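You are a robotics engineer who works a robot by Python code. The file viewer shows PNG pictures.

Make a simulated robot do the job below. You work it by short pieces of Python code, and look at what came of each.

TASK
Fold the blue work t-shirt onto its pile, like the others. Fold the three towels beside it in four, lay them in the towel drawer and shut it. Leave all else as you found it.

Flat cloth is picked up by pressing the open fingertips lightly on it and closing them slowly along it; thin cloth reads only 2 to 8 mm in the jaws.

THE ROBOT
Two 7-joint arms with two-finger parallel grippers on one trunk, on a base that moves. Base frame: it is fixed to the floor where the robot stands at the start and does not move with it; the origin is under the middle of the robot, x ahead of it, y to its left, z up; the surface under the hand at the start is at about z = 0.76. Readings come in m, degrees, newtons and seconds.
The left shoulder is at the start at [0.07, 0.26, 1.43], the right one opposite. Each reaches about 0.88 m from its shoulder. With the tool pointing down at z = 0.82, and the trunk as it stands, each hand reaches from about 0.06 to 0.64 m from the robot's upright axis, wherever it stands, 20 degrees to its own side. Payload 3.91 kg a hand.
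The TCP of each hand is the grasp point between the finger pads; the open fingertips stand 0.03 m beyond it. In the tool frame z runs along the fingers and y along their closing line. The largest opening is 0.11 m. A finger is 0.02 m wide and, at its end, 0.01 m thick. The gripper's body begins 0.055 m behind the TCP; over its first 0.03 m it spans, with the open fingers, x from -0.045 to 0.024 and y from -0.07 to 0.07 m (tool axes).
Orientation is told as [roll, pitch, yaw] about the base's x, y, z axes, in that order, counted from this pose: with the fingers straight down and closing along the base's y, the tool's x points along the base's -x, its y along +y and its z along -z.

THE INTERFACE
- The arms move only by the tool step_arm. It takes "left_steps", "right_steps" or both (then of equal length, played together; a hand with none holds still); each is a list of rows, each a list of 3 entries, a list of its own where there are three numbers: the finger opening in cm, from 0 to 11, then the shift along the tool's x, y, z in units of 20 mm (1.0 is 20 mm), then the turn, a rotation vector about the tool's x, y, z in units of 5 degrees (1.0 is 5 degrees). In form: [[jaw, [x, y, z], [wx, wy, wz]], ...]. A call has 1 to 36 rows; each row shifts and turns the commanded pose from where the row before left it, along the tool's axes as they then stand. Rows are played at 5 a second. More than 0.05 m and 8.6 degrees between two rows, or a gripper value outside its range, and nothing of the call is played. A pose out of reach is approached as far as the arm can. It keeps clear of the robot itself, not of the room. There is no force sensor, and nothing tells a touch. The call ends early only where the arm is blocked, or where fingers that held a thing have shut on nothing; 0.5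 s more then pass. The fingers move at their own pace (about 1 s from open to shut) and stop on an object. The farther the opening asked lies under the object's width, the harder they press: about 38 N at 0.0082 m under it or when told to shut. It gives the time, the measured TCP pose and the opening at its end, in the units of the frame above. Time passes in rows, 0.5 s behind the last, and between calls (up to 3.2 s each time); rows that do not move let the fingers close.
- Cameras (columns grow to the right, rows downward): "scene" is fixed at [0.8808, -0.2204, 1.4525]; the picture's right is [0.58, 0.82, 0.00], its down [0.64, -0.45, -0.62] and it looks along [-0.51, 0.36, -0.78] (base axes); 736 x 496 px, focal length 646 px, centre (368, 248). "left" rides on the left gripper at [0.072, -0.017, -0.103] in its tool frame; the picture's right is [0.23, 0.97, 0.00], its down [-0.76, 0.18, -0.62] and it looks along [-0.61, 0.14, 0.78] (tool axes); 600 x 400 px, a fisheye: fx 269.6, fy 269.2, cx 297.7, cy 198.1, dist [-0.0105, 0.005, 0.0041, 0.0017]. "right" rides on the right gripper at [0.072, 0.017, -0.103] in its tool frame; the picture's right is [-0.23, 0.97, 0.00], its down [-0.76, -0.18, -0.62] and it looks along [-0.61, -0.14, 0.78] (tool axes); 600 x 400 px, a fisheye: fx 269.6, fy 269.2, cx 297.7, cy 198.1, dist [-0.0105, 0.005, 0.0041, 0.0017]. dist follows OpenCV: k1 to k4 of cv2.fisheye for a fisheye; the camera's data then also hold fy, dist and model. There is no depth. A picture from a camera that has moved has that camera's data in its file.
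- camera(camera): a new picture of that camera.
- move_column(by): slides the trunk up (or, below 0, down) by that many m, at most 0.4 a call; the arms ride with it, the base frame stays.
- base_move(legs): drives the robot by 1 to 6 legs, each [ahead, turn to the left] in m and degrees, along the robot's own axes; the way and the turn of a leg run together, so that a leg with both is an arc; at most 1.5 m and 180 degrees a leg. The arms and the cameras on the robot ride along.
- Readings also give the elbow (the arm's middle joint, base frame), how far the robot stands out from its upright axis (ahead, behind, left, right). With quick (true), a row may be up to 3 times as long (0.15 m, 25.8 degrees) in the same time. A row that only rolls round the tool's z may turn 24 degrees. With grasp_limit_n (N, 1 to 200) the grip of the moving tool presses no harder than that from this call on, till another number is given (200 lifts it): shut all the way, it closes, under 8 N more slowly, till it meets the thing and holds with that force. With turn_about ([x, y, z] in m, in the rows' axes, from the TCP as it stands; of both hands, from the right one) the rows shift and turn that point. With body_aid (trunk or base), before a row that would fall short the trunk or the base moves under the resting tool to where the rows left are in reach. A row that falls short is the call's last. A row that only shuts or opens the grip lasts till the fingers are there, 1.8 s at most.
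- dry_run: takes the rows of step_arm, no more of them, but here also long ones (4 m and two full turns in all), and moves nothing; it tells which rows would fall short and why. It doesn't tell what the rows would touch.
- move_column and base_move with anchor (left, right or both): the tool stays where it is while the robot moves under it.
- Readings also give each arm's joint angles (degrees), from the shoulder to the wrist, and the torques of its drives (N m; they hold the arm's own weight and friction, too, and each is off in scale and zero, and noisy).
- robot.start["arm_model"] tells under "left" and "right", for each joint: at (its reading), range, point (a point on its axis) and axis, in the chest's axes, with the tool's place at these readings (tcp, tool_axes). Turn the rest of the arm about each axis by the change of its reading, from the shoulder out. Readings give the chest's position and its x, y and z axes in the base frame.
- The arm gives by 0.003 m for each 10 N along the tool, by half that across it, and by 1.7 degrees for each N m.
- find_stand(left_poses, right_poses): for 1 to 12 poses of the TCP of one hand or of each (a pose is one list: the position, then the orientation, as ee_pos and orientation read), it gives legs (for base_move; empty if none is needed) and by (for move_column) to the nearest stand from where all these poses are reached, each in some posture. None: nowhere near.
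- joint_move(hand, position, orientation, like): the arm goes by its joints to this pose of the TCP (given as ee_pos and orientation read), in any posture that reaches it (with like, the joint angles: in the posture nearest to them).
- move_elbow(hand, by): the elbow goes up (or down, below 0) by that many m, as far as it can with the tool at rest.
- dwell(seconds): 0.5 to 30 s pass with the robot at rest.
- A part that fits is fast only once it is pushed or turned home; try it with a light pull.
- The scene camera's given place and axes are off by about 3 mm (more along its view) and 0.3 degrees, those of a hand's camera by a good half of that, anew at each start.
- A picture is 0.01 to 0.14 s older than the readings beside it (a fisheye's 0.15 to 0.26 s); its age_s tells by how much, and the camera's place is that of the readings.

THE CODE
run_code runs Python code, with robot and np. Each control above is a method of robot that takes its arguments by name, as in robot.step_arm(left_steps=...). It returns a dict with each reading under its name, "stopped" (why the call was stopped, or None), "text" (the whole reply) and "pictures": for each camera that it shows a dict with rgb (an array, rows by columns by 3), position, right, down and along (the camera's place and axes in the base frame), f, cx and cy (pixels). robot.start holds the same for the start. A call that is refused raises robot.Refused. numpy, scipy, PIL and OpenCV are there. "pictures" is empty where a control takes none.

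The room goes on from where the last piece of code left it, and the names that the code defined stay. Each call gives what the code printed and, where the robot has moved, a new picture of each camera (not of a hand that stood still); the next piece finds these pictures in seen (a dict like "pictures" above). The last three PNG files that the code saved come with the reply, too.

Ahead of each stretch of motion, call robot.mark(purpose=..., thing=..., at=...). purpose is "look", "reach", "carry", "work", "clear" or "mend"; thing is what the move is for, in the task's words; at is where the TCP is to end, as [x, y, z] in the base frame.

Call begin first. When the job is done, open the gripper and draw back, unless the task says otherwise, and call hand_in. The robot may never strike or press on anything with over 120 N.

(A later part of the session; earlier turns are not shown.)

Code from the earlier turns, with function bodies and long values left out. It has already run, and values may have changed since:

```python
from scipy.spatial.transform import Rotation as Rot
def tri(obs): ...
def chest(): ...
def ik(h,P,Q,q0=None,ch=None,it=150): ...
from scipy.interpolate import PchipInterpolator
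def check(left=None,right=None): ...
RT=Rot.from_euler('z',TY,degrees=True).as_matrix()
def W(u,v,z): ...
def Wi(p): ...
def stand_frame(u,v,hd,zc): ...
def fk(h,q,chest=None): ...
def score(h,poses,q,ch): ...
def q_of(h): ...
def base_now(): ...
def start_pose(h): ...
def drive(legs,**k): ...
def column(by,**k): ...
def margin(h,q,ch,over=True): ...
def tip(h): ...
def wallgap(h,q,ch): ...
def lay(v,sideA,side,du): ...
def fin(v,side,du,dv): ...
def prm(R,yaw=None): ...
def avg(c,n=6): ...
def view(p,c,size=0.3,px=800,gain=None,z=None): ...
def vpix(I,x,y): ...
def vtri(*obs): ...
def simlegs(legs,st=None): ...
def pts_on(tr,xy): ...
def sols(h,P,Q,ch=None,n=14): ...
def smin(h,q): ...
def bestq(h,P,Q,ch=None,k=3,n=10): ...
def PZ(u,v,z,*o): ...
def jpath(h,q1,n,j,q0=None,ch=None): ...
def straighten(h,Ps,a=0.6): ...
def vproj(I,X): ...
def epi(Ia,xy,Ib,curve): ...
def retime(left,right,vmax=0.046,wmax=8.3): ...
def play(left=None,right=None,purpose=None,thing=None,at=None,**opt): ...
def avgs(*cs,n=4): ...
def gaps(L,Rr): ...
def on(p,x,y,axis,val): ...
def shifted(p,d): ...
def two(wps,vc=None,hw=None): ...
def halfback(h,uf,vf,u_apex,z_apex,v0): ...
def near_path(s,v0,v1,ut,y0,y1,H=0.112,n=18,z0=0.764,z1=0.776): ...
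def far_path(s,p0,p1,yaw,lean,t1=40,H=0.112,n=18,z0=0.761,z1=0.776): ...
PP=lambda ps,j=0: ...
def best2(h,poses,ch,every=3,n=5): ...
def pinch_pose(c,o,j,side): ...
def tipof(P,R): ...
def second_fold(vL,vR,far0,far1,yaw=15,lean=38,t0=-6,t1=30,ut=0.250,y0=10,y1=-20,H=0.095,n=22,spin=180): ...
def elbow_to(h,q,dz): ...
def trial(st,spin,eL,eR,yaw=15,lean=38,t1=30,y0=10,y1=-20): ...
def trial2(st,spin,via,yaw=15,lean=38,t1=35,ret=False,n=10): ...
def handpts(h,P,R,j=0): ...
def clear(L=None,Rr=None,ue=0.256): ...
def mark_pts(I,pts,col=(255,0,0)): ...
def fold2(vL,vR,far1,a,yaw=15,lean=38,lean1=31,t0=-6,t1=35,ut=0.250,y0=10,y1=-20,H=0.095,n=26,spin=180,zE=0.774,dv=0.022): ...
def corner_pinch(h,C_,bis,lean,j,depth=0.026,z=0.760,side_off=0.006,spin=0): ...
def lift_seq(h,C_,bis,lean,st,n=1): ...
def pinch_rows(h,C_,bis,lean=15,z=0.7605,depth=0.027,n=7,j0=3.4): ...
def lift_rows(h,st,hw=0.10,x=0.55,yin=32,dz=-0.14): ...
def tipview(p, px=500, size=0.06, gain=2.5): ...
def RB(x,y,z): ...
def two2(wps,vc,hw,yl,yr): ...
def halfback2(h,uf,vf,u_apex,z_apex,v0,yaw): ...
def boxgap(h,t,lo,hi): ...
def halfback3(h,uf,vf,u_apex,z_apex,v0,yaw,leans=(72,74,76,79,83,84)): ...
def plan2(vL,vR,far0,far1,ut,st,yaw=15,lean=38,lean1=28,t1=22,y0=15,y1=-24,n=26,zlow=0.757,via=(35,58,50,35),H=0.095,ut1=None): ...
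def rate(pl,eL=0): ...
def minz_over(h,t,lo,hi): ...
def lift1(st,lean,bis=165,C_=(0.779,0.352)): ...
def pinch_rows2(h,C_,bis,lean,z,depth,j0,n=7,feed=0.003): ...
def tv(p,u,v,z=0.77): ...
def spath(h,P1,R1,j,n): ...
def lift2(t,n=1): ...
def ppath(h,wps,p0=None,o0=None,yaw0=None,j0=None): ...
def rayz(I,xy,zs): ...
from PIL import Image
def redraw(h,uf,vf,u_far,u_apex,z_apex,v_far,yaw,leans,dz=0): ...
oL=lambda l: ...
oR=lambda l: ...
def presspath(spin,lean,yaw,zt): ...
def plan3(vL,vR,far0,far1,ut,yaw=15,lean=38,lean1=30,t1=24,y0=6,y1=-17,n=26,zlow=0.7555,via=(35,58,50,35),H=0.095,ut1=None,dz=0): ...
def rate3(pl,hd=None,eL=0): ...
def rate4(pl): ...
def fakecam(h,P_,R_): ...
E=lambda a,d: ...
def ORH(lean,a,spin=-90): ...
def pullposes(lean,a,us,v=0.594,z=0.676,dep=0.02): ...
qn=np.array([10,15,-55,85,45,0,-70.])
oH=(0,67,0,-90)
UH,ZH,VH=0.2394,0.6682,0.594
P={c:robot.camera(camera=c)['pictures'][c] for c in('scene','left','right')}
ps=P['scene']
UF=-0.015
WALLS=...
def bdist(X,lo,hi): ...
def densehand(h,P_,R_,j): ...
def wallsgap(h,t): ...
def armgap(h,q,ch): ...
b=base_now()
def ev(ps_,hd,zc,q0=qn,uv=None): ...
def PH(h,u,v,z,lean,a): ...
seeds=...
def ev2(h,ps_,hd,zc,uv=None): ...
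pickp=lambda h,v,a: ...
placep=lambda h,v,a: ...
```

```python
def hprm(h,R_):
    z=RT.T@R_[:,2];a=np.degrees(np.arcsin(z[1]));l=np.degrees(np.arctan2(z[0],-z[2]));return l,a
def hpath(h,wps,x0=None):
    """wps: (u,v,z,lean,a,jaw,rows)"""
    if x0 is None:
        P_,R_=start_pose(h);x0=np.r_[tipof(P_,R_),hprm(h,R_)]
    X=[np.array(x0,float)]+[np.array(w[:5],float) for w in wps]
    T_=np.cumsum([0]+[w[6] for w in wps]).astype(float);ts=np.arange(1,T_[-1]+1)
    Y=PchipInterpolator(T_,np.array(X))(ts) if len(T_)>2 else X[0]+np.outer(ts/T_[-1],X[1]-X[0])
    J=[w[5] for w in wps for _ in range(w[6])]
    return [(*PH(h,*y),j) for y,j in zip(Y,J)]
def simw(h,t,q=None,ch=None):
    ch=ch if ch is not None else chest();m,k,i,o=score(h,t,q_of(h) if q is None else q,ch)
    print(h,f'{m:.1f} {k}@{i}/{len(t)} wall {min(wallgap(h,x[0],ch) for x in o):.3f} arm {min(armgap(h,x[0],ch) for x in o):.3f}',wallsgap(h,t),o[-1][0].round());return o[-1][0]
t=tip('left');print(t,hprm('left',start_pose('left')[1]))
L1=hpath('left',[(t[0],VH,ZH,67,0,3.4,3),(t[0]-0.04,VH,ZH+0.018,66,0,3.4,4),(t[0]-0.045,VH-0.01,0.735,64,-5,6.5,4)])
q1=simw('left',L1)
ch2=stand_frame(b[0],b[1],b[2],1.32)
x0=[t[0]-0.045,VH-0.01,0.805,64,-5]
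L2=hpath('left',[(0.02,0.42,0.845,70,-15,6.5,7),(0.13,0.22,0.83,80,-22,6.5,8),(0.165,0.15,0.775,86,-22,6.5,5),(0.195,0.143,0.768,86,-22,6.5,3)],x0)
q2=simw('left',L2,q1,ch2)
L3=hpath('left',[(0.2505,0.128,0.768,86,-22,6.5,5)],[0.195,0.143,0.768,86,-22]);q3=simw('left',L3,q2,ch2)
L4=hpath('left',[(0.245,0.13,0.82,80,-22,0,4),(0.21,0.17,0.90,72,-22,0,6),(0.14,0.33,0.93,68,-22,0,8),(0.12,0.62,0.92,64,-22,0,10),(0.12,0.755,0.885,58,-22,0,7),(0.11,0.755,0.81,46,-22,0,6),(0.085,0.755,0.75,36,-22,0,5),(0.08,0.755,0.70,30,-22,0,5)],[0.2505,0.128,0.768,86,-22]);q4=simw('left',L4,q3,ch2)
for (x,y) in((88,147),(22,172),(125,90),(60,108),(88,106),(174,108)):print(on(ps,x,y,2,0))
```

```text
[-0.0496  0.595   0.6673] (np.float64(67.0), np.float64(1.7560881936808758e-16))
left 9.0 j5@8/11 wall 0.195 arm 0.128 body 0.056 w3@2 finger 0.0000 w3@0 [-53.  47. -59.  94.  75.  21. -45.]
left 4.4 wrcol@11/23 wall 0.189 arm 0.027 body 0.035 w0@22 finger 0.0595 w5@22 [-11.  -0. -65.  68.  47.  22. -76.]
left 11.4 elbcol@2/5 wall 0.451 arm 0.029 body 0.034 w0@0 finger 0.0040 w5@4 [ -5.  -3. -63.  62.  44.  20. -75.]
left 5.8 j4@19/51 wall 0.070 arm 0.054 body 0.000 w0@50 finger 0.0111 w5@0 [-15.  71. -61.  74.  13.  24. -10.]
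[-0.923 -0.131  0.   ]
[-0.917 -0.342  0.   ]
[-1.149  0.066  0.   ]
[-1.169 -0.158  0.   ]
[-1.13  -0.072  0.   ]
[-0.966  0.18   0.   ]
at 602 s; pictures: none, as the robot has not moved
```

```python
L1=hpath('left',[(t[0],VH,ZH,67,0,3.4,3),(t[0]-0.04,VH,ZH+0.018,66,0,3.4,4),(t[0]-0.045,VH-0.01,0.735,64,-5,6.5,4)])
L2=hpath('left',[(0.05,0.45,0.85,69,-14,6.5,8),(0.155,0.25,0.835,78,-21,6.5,8),(0.178,0.16,0.782,85,-21,6.5,5),(0.198,0.147,0.769,85,-21,6.5,3)],x0)
q2=simw('left',L2,q1,ch2);print(boxgap('left',L2,[0.218,0.055,0.745],[0.45,0.2,0.80]))
if check(L1,None):
    r=play(L1,None,purpose='clear',thing='towel drawer')
    robot.mark(purpose='reach',thing='yellow towel',at=[float(x) for x in L2[-1][0]])
    r=column(0.07)
    L2=hpath('left',[(0.05,0.45,0.85,69,-14,6.5,8),(0.155,0.25,0.835,78,-21,6.5,8),(0.178,0.16,0.782,85,-21,6.5,5),(0.198,0.147,0.769,85,-21,6.5,3)])
    simw('left',L2)
    if check(L2,None): r=play(L2,None)
P={c:robot.camera(camera=c)['pictures'][c] for c in('scene','left','right')}
PL=P['left'];Image.fromarray(PL['rgb'][0:260,140:430]).resize((1160,1040),Image.LANCZOS).save('a.png')
```

```text
left 10.7 j5@0/24 wall 0.175 arm 0.030 body 0.038 w0@23 finger 0.0573 w5@23 [-11.   0. -65.  69.  47.  20. -77.]
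(np.float64(0.014), 23)
{'left_steps': (11, np.float64(0.0159), np.float64(1.9))}
every row is in reach
left err mm [ 1.   0.1 -1.6]
left [-0.0771, 0.594, 0.7465] [64.0, -2.1, -98.6] w 0.0646 q [-55.3, 45.7, -55.0, 94.1, 71.6, 22.5, -46.1] elb [-0.25, 0.732, 1.075]
t 605.1 stopped None base [-0.132, 0.21, -4.0] chest [-0.1341, 0.2094, 1.2501]
chest z 1.3202 stopped None
left 11.3 elbcol@23/24 wall 0.178 arm 0.030 body 0.038 w0@23 finger 0.0573 w5@23 [-12.  -0. -63.  70.  45.  21. -78.]
{'left_steps': (24, np.float64(0.0305), np.float64(1.8))}
every row is in reach
left err mm [-1.2 -0.7  1.9]
left [0.18, 0.1442, 0.7733] [85.3, -1.9, -115.3] w 0.0646 q [-12.6, -0.2, -61.6, 70.5, 43.4, 21.6, -79.5] elb [-0.116, 0.44, 0.948]
t 611.8 stopped None base [-0.132, 0.21, -4.0] chest [-0.1341, 0.2093, 1.3202]
at 612 s; pictures: scene, right, left, a.png
```

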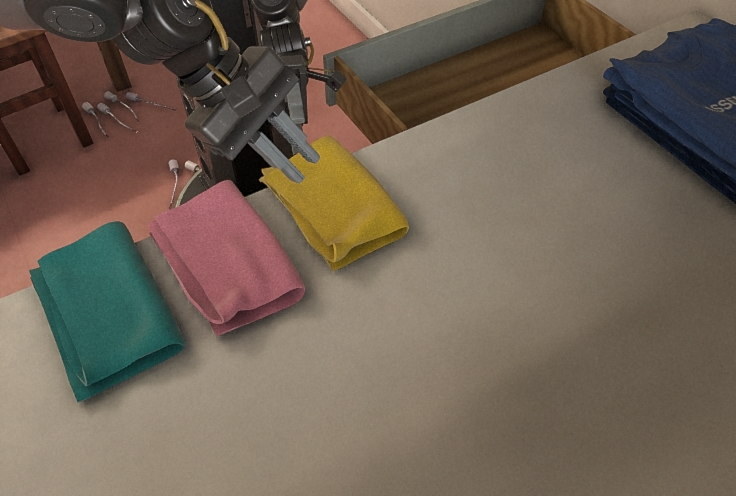

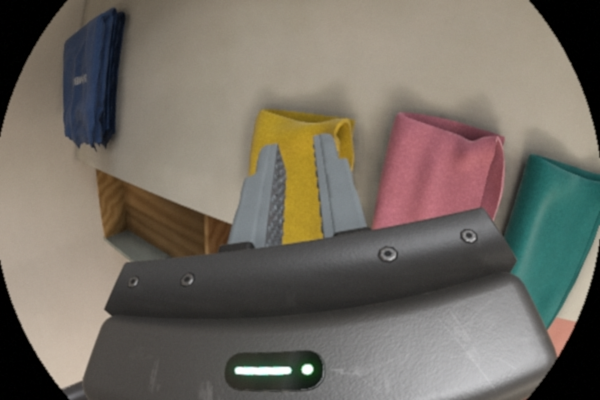

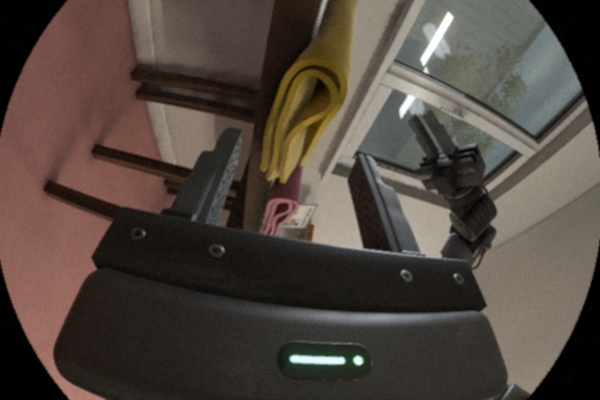

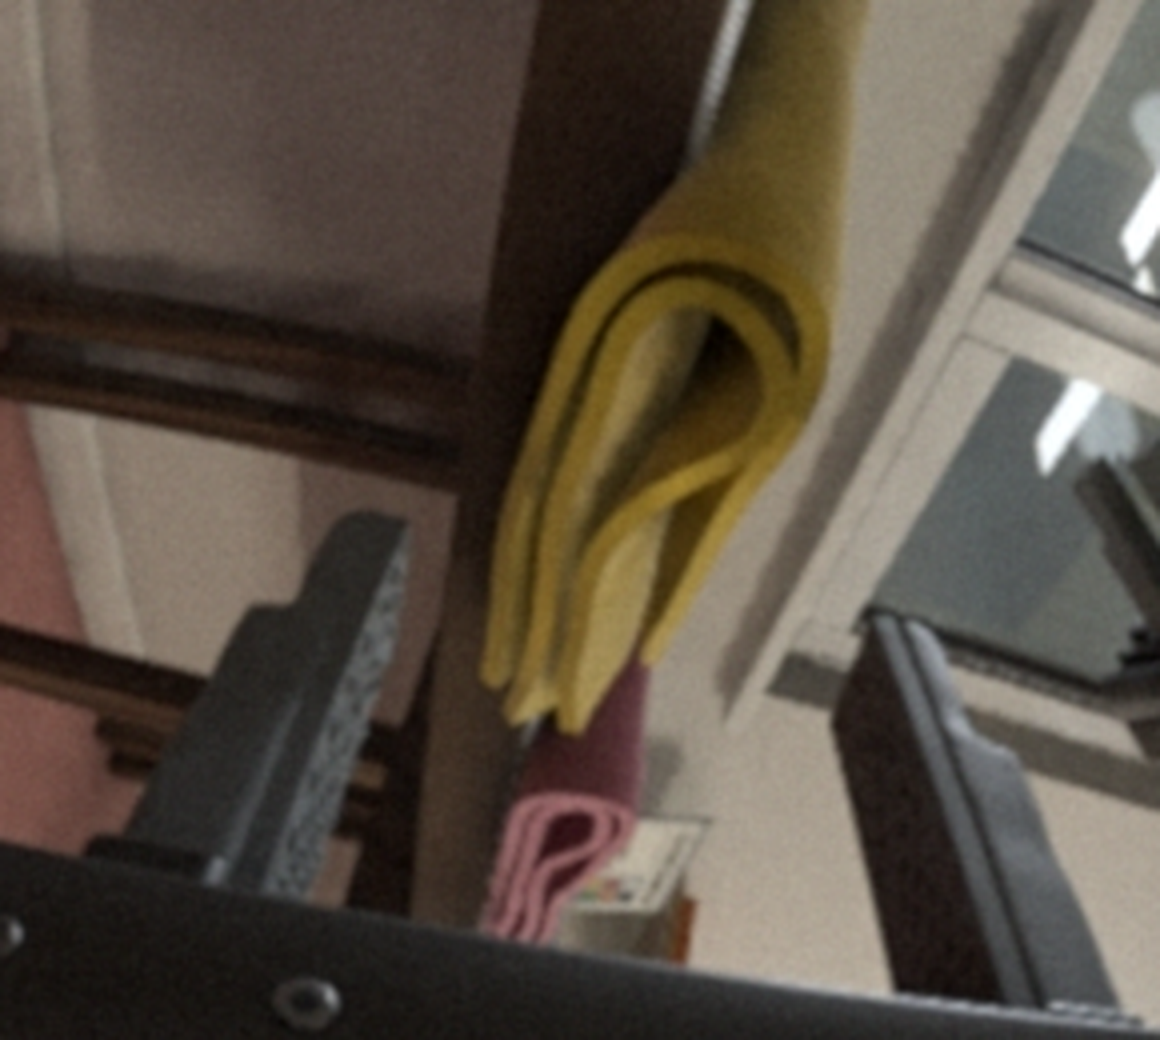

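```python
for nm,(x,y) in dict(spine=(700,240),top=(828,350),bot=(520,480),c1=(492,682),c4=(648,662),kink=(660,490)).items():print(nm,on(PL,140+x/4,y/4,0,0.225))
L3=hpath('left',[(0.228,0.134,0.769,85,-21,6.2,3),(0.2500,0.126,0.768,85,-21,6.0,3),(0.2500,0.126,0.7675,85,-21,3.0,2),(0.2500,0.126,0.767,85,-21,0,3)])
simw('left',L3)
if check(L3,None): r=play(L3,None,purpose='reach',thing='yellow towel')
P={c:robot.camera(camera=c)['pictures'][c] for c in('scene','left','right')}
PL=P['left'];Image.fromarray(PL['rgb'][0:260,140:430]).resize((1160,1040),Image.LANCZOS).save('a.png')
```

```text
spine [0.225 0.192 0.765]
top [0.225 0.182 0.786]
bot [0.225 0.141 0.749]
c1 [0.225 0.084 0.751]
c4 [0.225 0.104 0.779]
kink [0.225 0.147 0.771]
left 9.5 elbcol@7/11 wall 0.451 arm 0.034 body 0.039 w0@0 finger 0.0033 w5@8 [ -7.  -5. -59.  63.  41.  21. -78.]
{'left_steps': (11, np.float64(0.012), np.float64(0.0))}
every row is in reach
left err mm [-1.3 -1.2  1.5]
left [0.2302, 0.1189, 0.7709] [85.1, -1.9, -115.3] w 0.0091 q [-6.8, -4.5, -59.2, 64.2, 40.7, 20.0, -78.3] elb [-0.079, 0.41, 0.946]
t 615.5 stopped None base [-0.132, 0.21, -4.0] chest [-0.1342, 0.2091, 1.3202]
at 616 s; pictures: scene, left, a.png
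```

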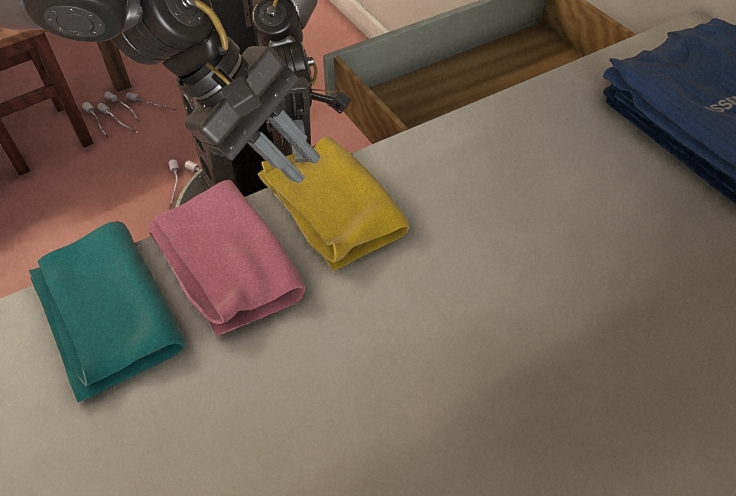

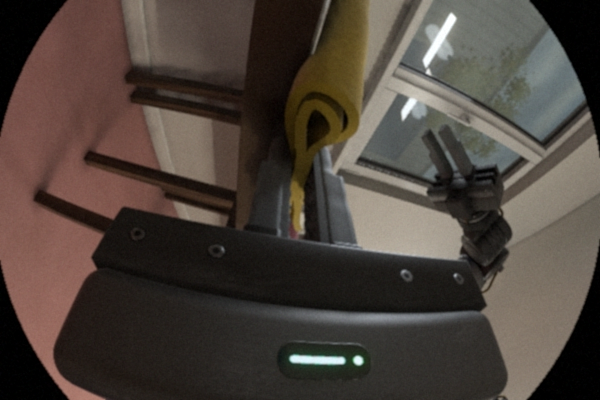

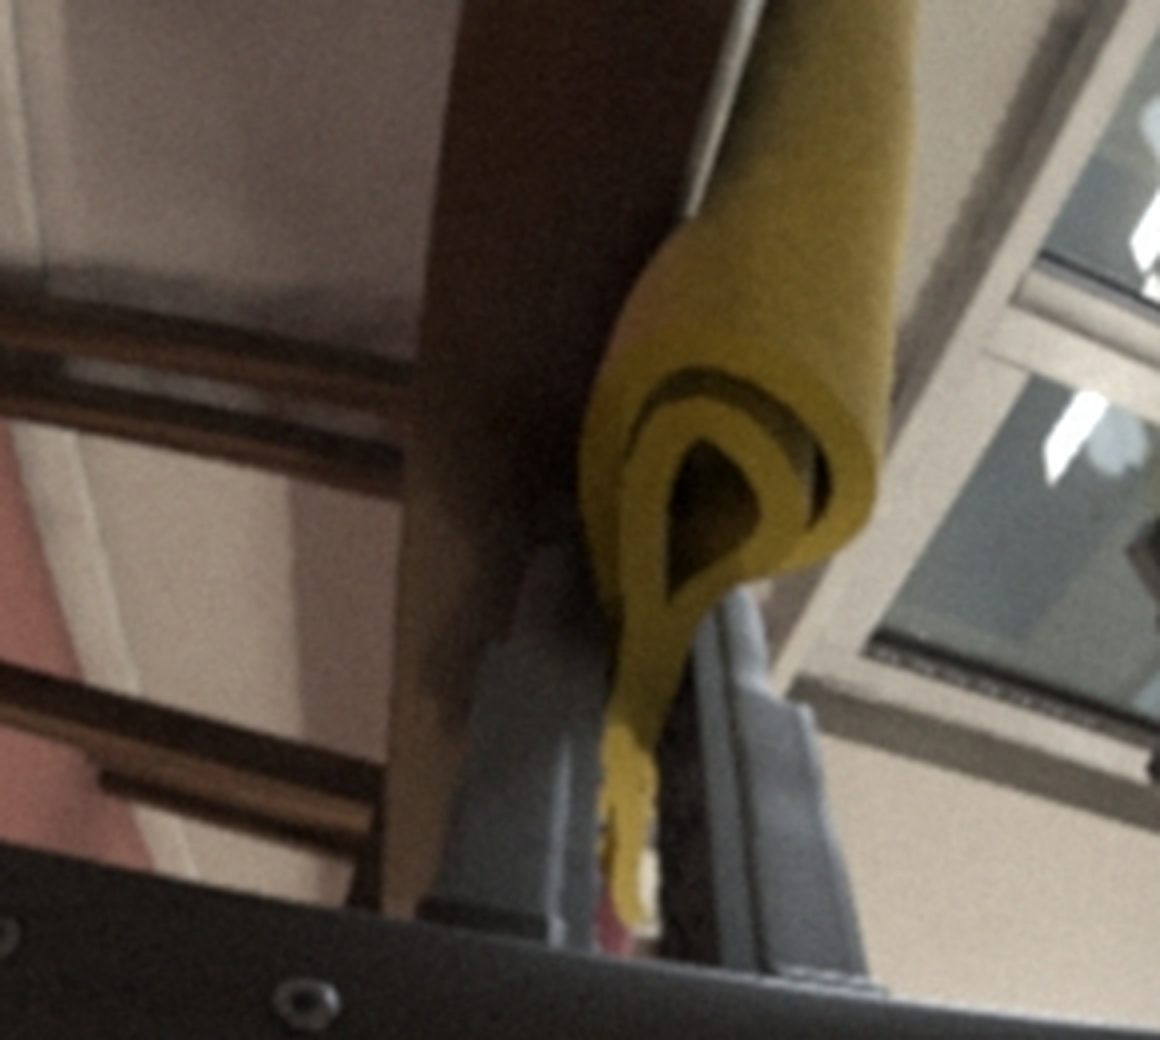

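```python
L4=hpath('left',[(0.25,0.128,0.815,80,-21,0,4),(0.243,0.16,0.89,72,-21,0,6),(0.225,0.27,0.935,66,-21,0,8)])
q4=simw('left',L4);clear(L4,[(*start_pose('right'),1.8)])
if check(L4,None): r=play(L4,None,purpose='carry',thing='yellow towel')
P={c:robot.camera(camera=c)['pictures'][c] for c in('scene','left','right')}
Image.fromarray(P['scene']['rgb'][0:300,200:600]).resize((1400,1050),Image.LANCZOS).save('a.png')
Image.fromarray(P['right']['rgb']).resize((1200,800),Image.LANCZOS).save('b.png')
```

```text
left 10.6 elbcol@0/18 wall 0.345 arm 0.057 body 0.061 w0@0 finger 0.0092 w5@0 [-15.  20. -57. 132.  42. -35. -95.]
left body-table 0.08 @ 0 finger-table 0.0092 @ 0
right body-table 0.208 @ 0 finger-table 0.1701 @ 0
hand-hand 0.163 @ 10
{'left_steps': (18, np.float64(0.0185), np.float64(1.4))}
every row is in reach
left err mm [-1.3 -0.8  1.6]
left [0.2181, 0.2646, 0.948] [67.3, -8.5, -113.8] w 0.0091 q [-14.4, 20.4, -57.4, 132.5, 43.0, -35.2, -95.1] elb [-0.113, 0.576, 0.963]
t 619.7 stopped None base [-0.132, 0.21, -4.0] chest [-0.1343, 0.2091, 1.3197]
at 620 s; pictures: scene, left, a.png, b.png
```

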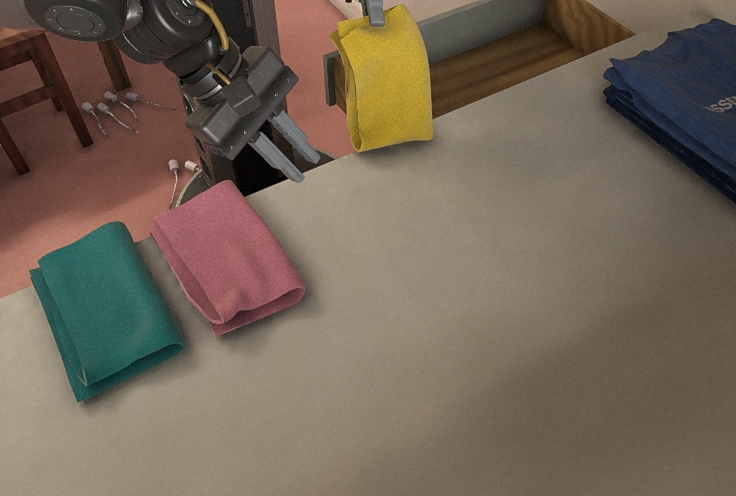

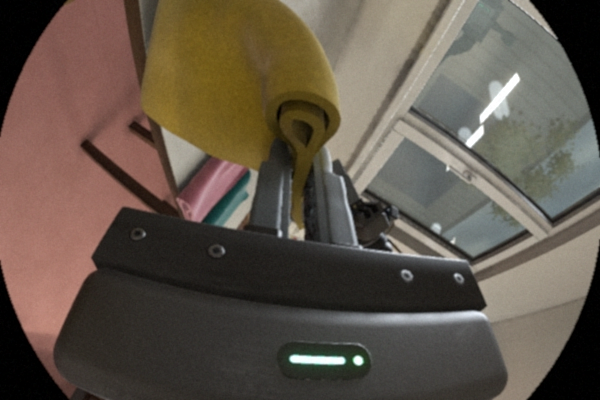

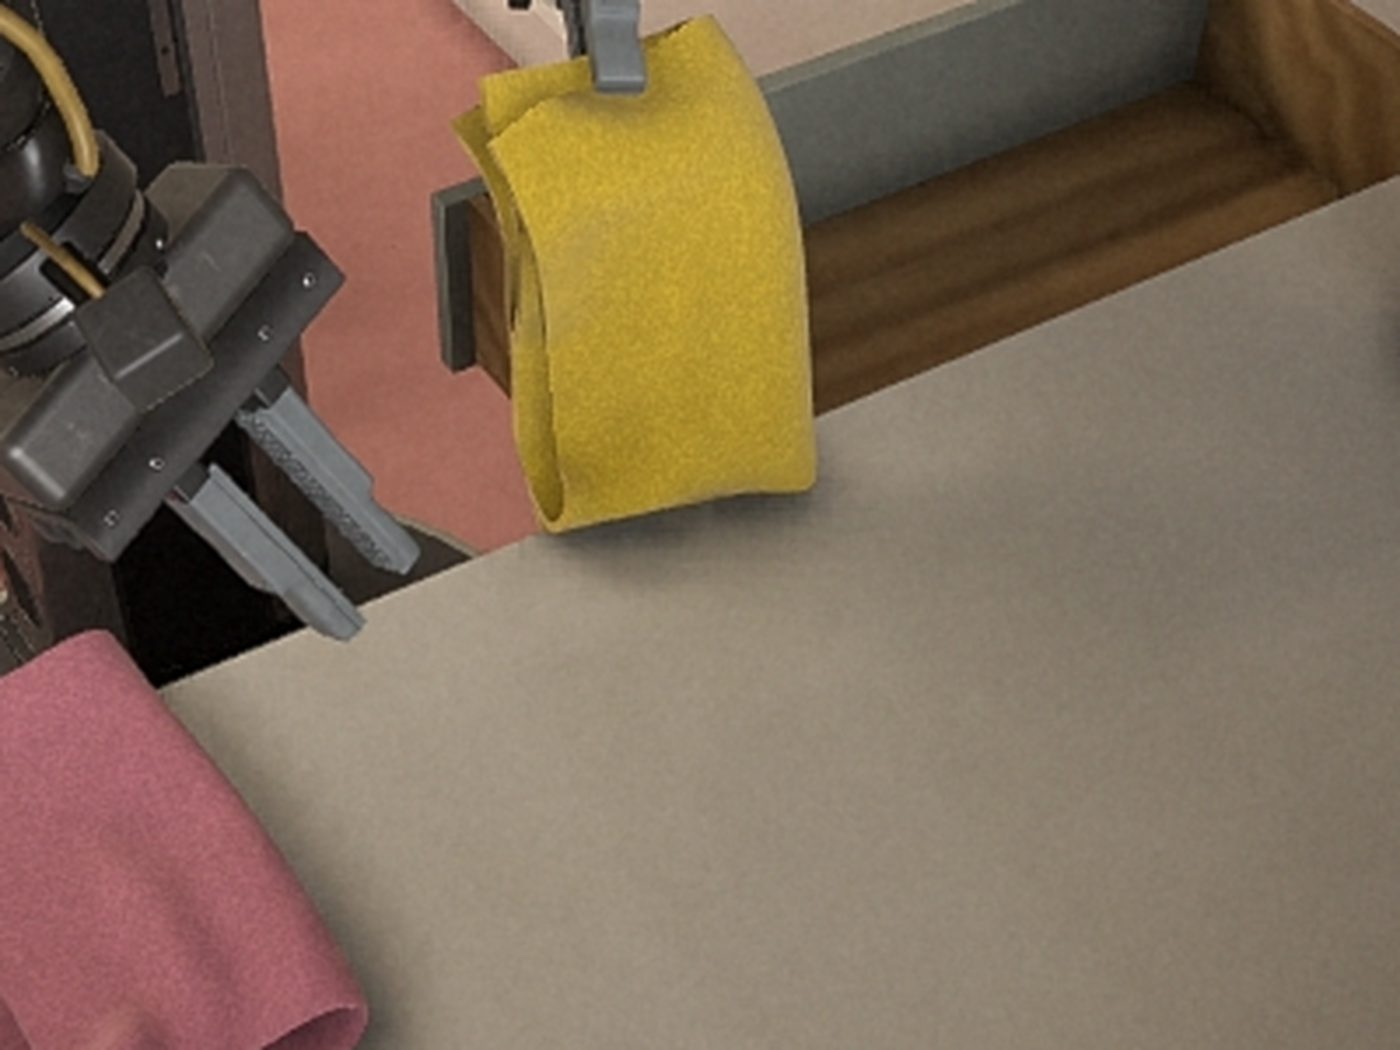

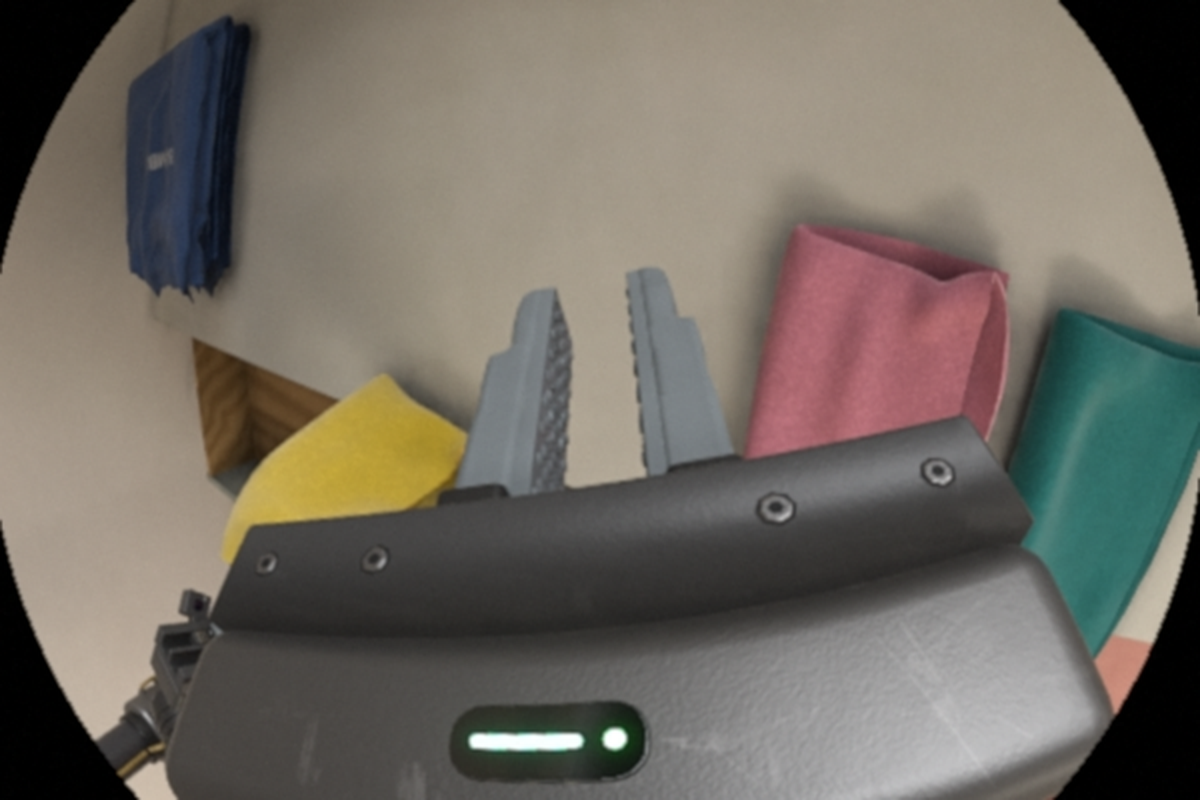

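```python
ps,PR,PL=P['scene'],P['right'],P['left']
X,res=tri([(ps,200+812/3.5,490/3.5),(PR,192.5,187.5)]);print('spine bottom',Wi(X).round(3),res,tip('left'))
print('open bottom',[on(ps,200+552/3.5,530/3.5,2,z) for z in(0.77,0.78)],'L cam',[on(PL,142,110,2,z) for z in(0.77,0.78)])
def laywps(v,a=-21):
    return [(0.172,v,0.86,48,a,0,5),(0.172,v,0.818,46,a,0,3),(0.145,v,0.800,43,a,0,3),(0.108,v,0.780,37,a,0,3),(0.082,v,0.750,29,a,0,3),(0.074,v,0.720,24,a,0,3),(0.074,v,0.700,21,a,0,3)]
L5=hpath('left',[(0.175,0.45,0.94,63,-21,0,8),(0.16,0.66,0.935,58,-21,0,8),(0.165,0.752,0.91,53,-21,0,6)]+laywps(0.755))
q5=simw('left',L5)
m,k,i,o=score('left',L5,q_of('left'),chest())
for j in range(0,len(o),4):print(o[j][0].round(),margin('left',o[j][0],chest()),Wi(o[j][3]).round(2))
```

```text
spine bottom [0.309 0.311 0.781] [0.0004802562528185928, 0.00048073982876805374] [0.2236 0.269  0.9365]
open bottom [array([0.263, 0.207, 0.77 ]), array([0.272, 0.201, 0.78 ])] L cam [array([0.233, 0.207, 0.77 ]), array([0.228, 0.216, 0.78 ])]
left 3.6 j4@5/45 wall 0.069 arm 0.099 body 0.010 w0@44 finger 0.0537 w2@44 [-16.  73. -52.  78.  -3.  19. -11.]
[-16.  24. -57. 134.  43. -34. -93.] (np.float64(9.699999999999989), 'j4') [-0.16  0.59  0.97]
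[-20.  44. -55. 140.  42. -29. -79.] (np.float64(4.0), 'j4') [-0.17  0.7   1.04]
[-26.  65. -54. 139.  43. -18. -59.] (np.float64(5.099999999999994), 'j4') [-0.14  0.79  1.15]
[-33.  85. -54. 129.  50.  -3. -36.] (np.float64(14.599999999999994), 'j4') [-0.1   0.83  1.26]
[-35.  94. -56. 116.  55.   7. -18.] (np.float64(27.799999999999997), 'j4') [-0.06  0.84  1.31]
[-35.  95. -56. 103.  53.  14.  -5.] (np.float64(31.1), 'j5') [-0.06  0.84  1.32]
[-32.  92. -51.  98.  42.  15.  -4.] (np.float64(33.7), 'j1') [-0.07  0.84  1.3 ]
[-27.  84. -47.  91.  29.  18.  -8.] (np.float64(38.6), 'j1') [-0.09  0.83  1.25]
[-27.  81. -48.  89.  26.  19.  -9.] (np.float64(38.6), 'j1') [-0.1   0.83  1.24]
[-28.  81. -50.  88.  20.  18.  -8.] (np.float64(37.8), 'j1') [-0.1   0.83  1.24]
[-22.  77. -51.  84.   6.  18.  -9.] (np.float64(43.8), 'j1') [-0.1   0.82  1.21]
[-16.  73. -52.  78.  -3.  19. -11.] (np.float64(50.0), 'j1') [-0.1   0.81  1.18]
at 620 s; pictures: none, as the robot has not moved
```

```python
def after_turn(h,hd):
    b=base_now();ch=stand_frame(b[0],b[1],hd,b[3]);p_,R_,_,_=fk(h,q_of(h));return ch,ch[1]@p_+ch[0],ch[1]@R_
def gpath(h,P0,R0_,wps):
    """like hpath, but blends out the start's extra roll"""
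    x0=np.r_[tipof(P0,R0_),hprm(h,R0_)];t=hpath(h,wps,x0)
    d=Rot.from_matrix(PH(h,*x0)[1].T@R0_).as_rotvec();n=sum(w[6] for w in wps[:2]);out=[]
    for i,(P_,R_,j) in enumerate(t):
        f=max(0,1-(i+1)/n);R2=R_@Rot.from_rotvec(d*f).as_matrix();out.append((P_+0.03*R_[:,2]-0.03*R2[:,2],R2,j))
    return out
for hd in(20,30,40,50):
    ch,P0,R0_=after_turn('left',hd);print(hd,tipof(P0,R0_).round(3),np.round(hprm('left',R0_)))
    L5=gpath('left',P0,R0_,[(0.15,0.64,0.935,58,-10,0,7),(0.165,0.745,0.91,52,-21,0,6)]+laywps(0.755))
    simw('left',L5,ch=ch)
```

```text
20 [0.178 0.391 0.936] [68. -3.]
left 7.9 j4@1/36 wall 0.063 arm 0.100 body 0.010 w0@35 finger 0.0537 w2@35 [ 25.  59. -65.  70. -37.  12. -26.]
30 [0.139 0.445 0.936] [67.  6.]
left 10.3 j4@0/36 wall 0.061 arm 0.099 body 0.010 w0@35 finger 0.0537 w2@35 [ 40.  47. -75.  61. -44.  12. -30.]
40 [0.092 0.491 0.936] [67. 15.]
left 11.6 j4@0/36 wall 0.063 arm 0.100 body 0.010 w0@35 finger 0.0537 w2@35 [ 50.  32. -84.  46. -49.  16. -35.]
50 [0.038 0.529 0.936] [65. 24.]
left 5.1 j4@35/36 wall 0.068 arm 0.100 body 0.010 w0@35 finger 0.0537 w2@35 [  57.    8. -107.   17.  -46.   38.  -35.]
at 620 s; pictures: none, as the robot has not moved
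```

```python
robot.mark(purpose='carry',thing='yellow towel',at=[float(x) for x in PH('left',0.074,0.755,0.70,21,-21)[0]])
r=drive([[0,30]]);print(r['left_gripper_width'])
P0,R0_=start_pose('left')
L5=gpath('left',P0,R0_,[(0.15,0.63,0.93,58,-10,0,8),(0.165,0.745,0.90,52,-21,0,7),(0.170,0.755,0.85,47,-21,0,5)])
simw('left',L5)
if r['left_gripper_width']>0.006 and check(L5,None): r=play(L5,None)
P={c:robot.camera(camera=c)['pictures'][c] for c in('scene','left','right')}
Image.fromarray(P['scene']['rgb'][0:200,380:736]).resize((1424,800),Image.LANCZOS).save('a.png')
```

```text
legs [[0, 30]] -> base(table frame) [-0.15   0.199 29.381  1.32 ] stopped None
0.0091
left 10.2 j4@1/20 wall 0.064 arm 0.200 body 0.122 w2@19 finger 0.1207 w5@19 [ 37.  58. -63.  83. -30.  14. -28.]
{'left_steps': (20, np.float64(0.0279), np.float64(2.7))}
every row is in reach
left err mm [ 0.8  0.4 -0.2]
left [0.206, 0.7531, 0.8689] [49.0, -13.9, -109.9] w 0.0091 q [36.0, 57.2, -61.1, 83.1, -31.5, 13.3, -28.4] elb [-0.179, 0.811, 1.144]
t 627.0 stopped None base [-0.1313, 0.2086, 25.4] chest [-0.1343, 0.2097, 1.3198]
at 627 s; pictures: scene, right, left, a.png
```

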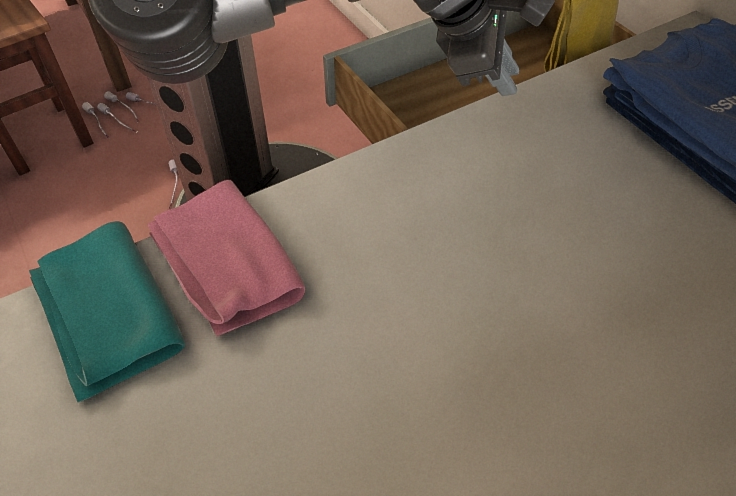

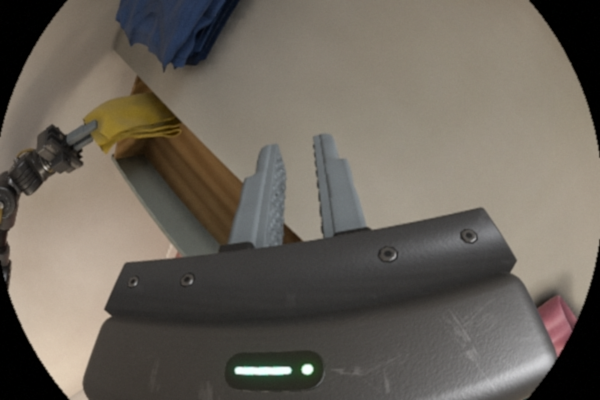

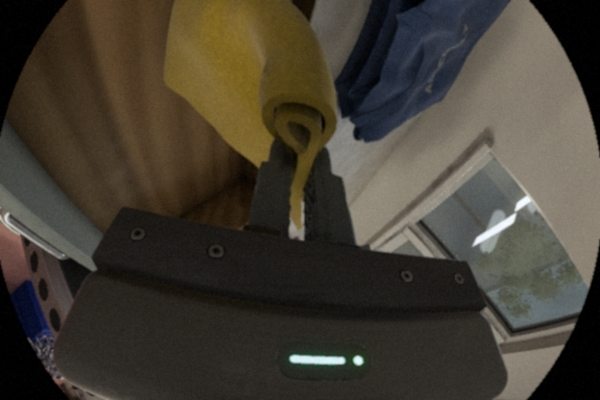

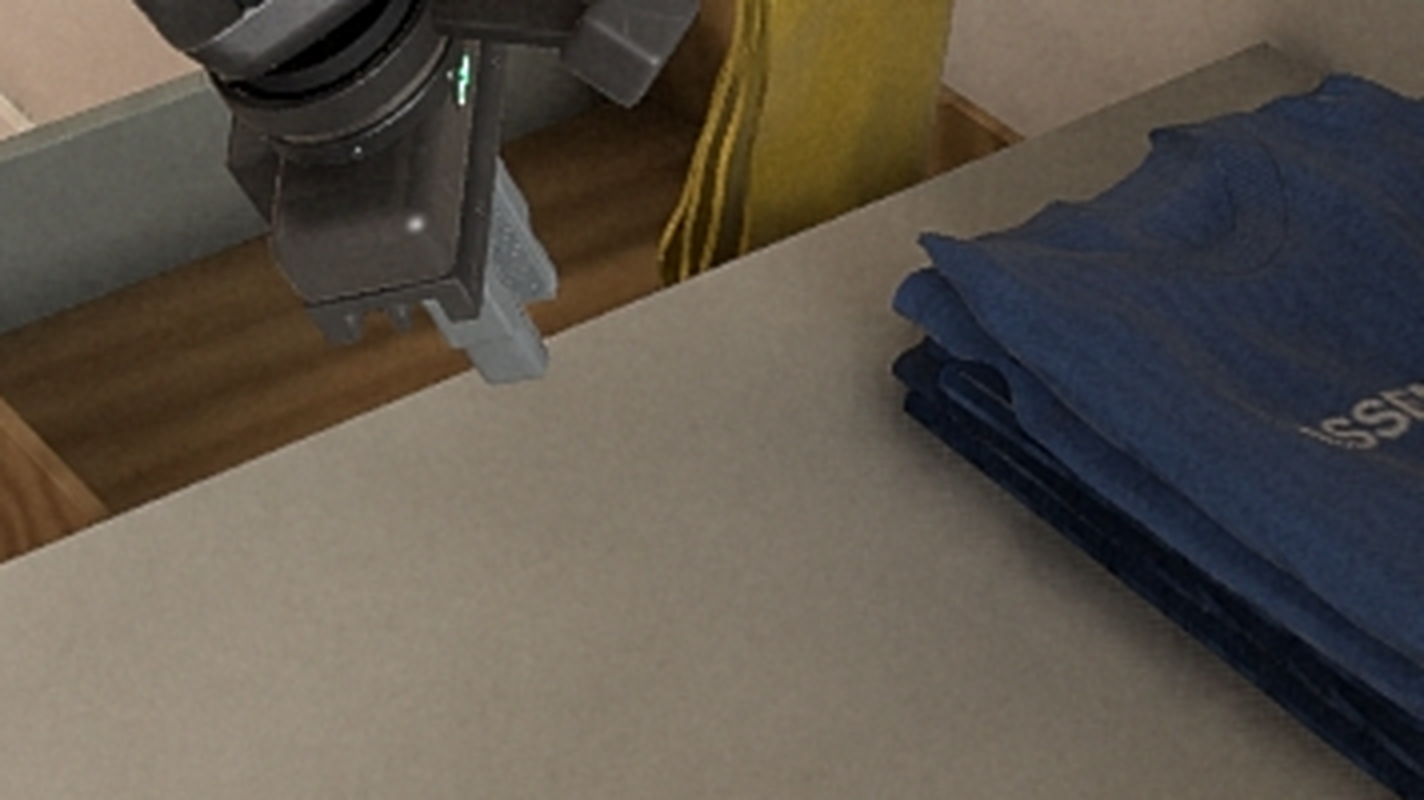

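```python
ps,PR,PL=P['scene'],P['right'],P['left']
I=view(PR,(0.17,0.72,0.74),0.36,900);J=view(PL,(0.19,0.74,0.70),0.36,900)
tile_=Image.fromarray(np.hstack([np.array(I),np.array(J)]));tile_.save('a.png')
X,res=tri([(PL,165,82),(PR,177,136)]);print(Wi(X).round(3),res)
for x,y in((177,136),(181,127),(140,134),(105,150),(150,96)):print((x,y),on(PR,x,y,1,0.695))
```

```text
[0.162 0.703 0.672] [0.001385325722717798, 0.0013860862692445346]
(177, 136) [0.17  0.695 0.68 ]
(181, 127) [0.194 0.695 0.679]
(140, 134) [0.185 0.695 0.785]
(105, 150) [0.158 0.695 0.86 ]
(150, 96) [0.269 0.695 0.792]
at 627 s; pictures: a.png
```

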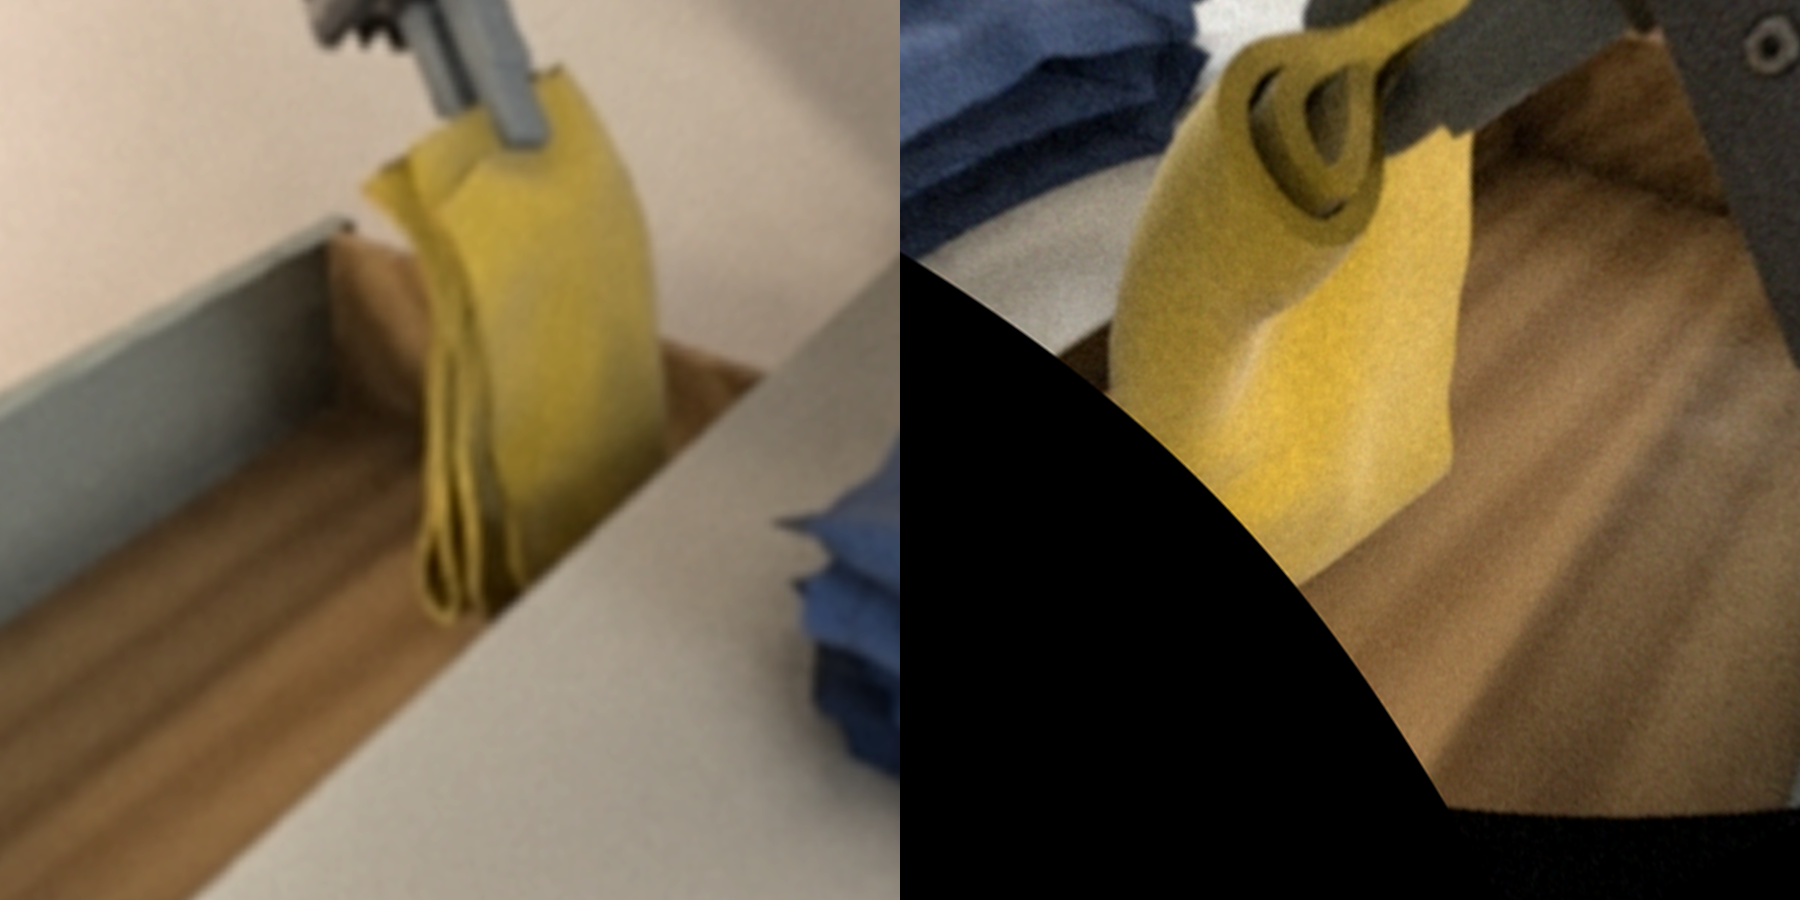

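```python
v=0.755;a_=-21
L6=hpath('left',[(0.203,v,0.835,34,a_,0,4),(0.203,v,0.817,32,a_,0,3),(0.168,v,0.803,32,a_,0,3),(0.122,v,0.783,31,a_,0,4),(0.086,v,0.755,27,a_,0,4),(0.074,v,0.725,23,a_,0,3),(0.082,v,0.700,21,a_,0,4)])
simw('left',L6)
if check(L6,None): r=play(L6,None,purpose='carry',thing='yellow towel')
P={c:robot.camera(camera=c)['pictures'][c] for c in('scene','left','right')}
ps,PR,PL=P['scene'],P['right'],P['left']
I=view(PR,(0.12,0.72,0.68),0.40,900);J=view(PL,(0.14,0.74,0.65),0.36,900)
Image.fromarray(np.hstack([np.array(I),np.array(J)])).save('a.png')
```

```text
left 35.8 j5@5/25 wall 0.059 arm 0.100 body 0.012 w0@24 finger 0.0537 w2@24 [ 39.  47. -73.  60. -45.  12. -31.]
{'left_steps': (25, np.float64(0.015), np.float64(4.5))}
every row is in reach
left err mm [ 0.2  0.4 -0.2]
left [0.1281, 0.7588, 0.7259] [22.6, -19.6, -102.3] w 0.0091 q [39.7, 46.9, -74.6, 60.1, -44.3, 12.7, -30.7] elb [-0.123, 0.785, 1.109]
t 635.0 stopped None base [-0.1314, 0.2086, 25.4] chest [-0.1344, 0.2094, 1.3197]
at 635 s; pictures: scene, left, a.png
```

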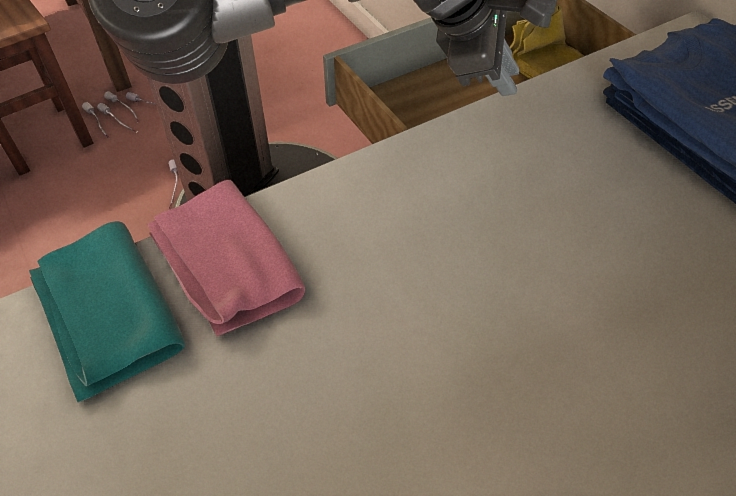

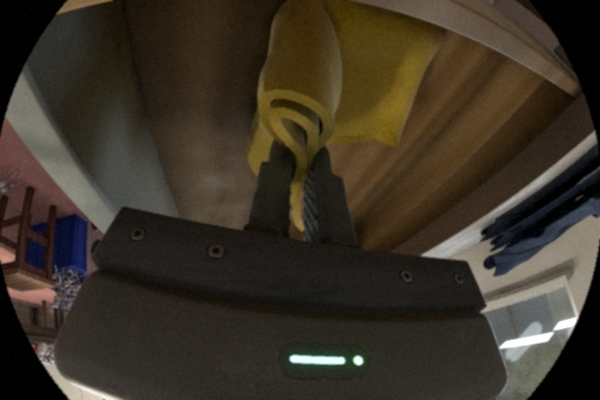

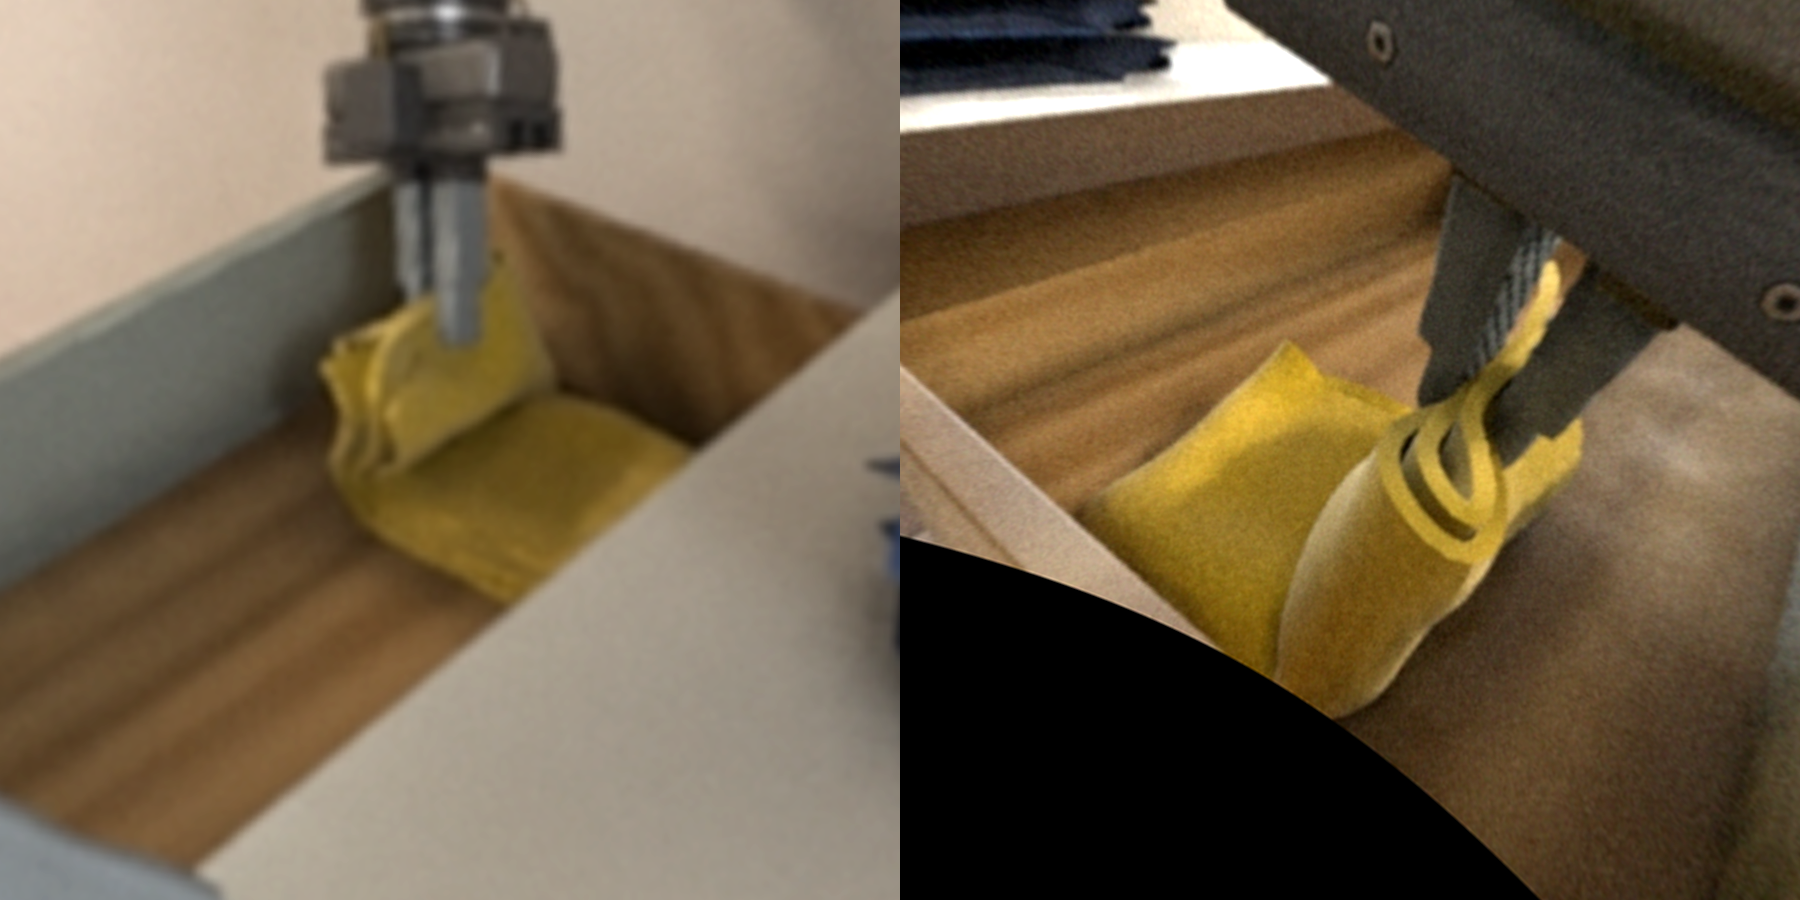

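```python
for nm,(x,y,z) in dict(far_open=(398,145,0.655),far_spine=(443,35,0.655)).items():print(nm,on(PL,x,y,2,z))
for nm,(x,y) in dict(backfloor1=(900+30,318),backfloor2=(900+450,160),top=(930,228)).items():
    p_,x_,y_=vpix(J,x-900,y);print(nm,on(p_,x_,y_,2,0.632))
for nm,(x,y) in dict(bend_open=(365,522),floor_open=(500,600),topc=(322,366),bend_spine=(555,392)).items():
    p_,x_,y_=vpix(I,x,y);print(nm,on(p_,x_,y_,2,0.638),on(p_,x_,y_,1,0.69),on(p_,x_,y_,1,0.815))
p_,x_,y_=vpix(J,1335-900,716);print('spine bend',on(p_,x_,y_,2,0.64))
p_,x_,y_=vpix(J,1730-900,700);print('front floor',on(p_,x_,y_,2,0.632))
Image.fromarray(np.clip(PL['rgb']*1.8,0,255).astype('u1')).resize((1500,1000),Image.LANCZOS).save('a.png')
```

```text
far_open [0.219 0.697 0.655]
far_spine [0.187 0.826 0.655]
backfloor1 [0.452 0.79  0.632]
backfloor2 [0.556 0.233 0.632]
top [0.664 0.715 0.632]
bend_open [0.09  0.695 0.638] [0.095 0.69  0.644] [-0.027  0.815  0.502]
floor_open [0.171 0.694 0.638] [0.174 0.69  0.642] [0.077 0.815 0.5  ]
topc [-0.017  0.777  0.638] [0.073 0.69  0.719] [-0.056  0.815  0.602]
bend_spine [0.093 0.837 0.638] [0.197 0.69  0.76 ] [0.108 0.815 0.656]
spine bend [0.079 0.821 0.64 ]
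front floor [-0.003  0.742  0.632]
at 635 s; pictures: a.png
```

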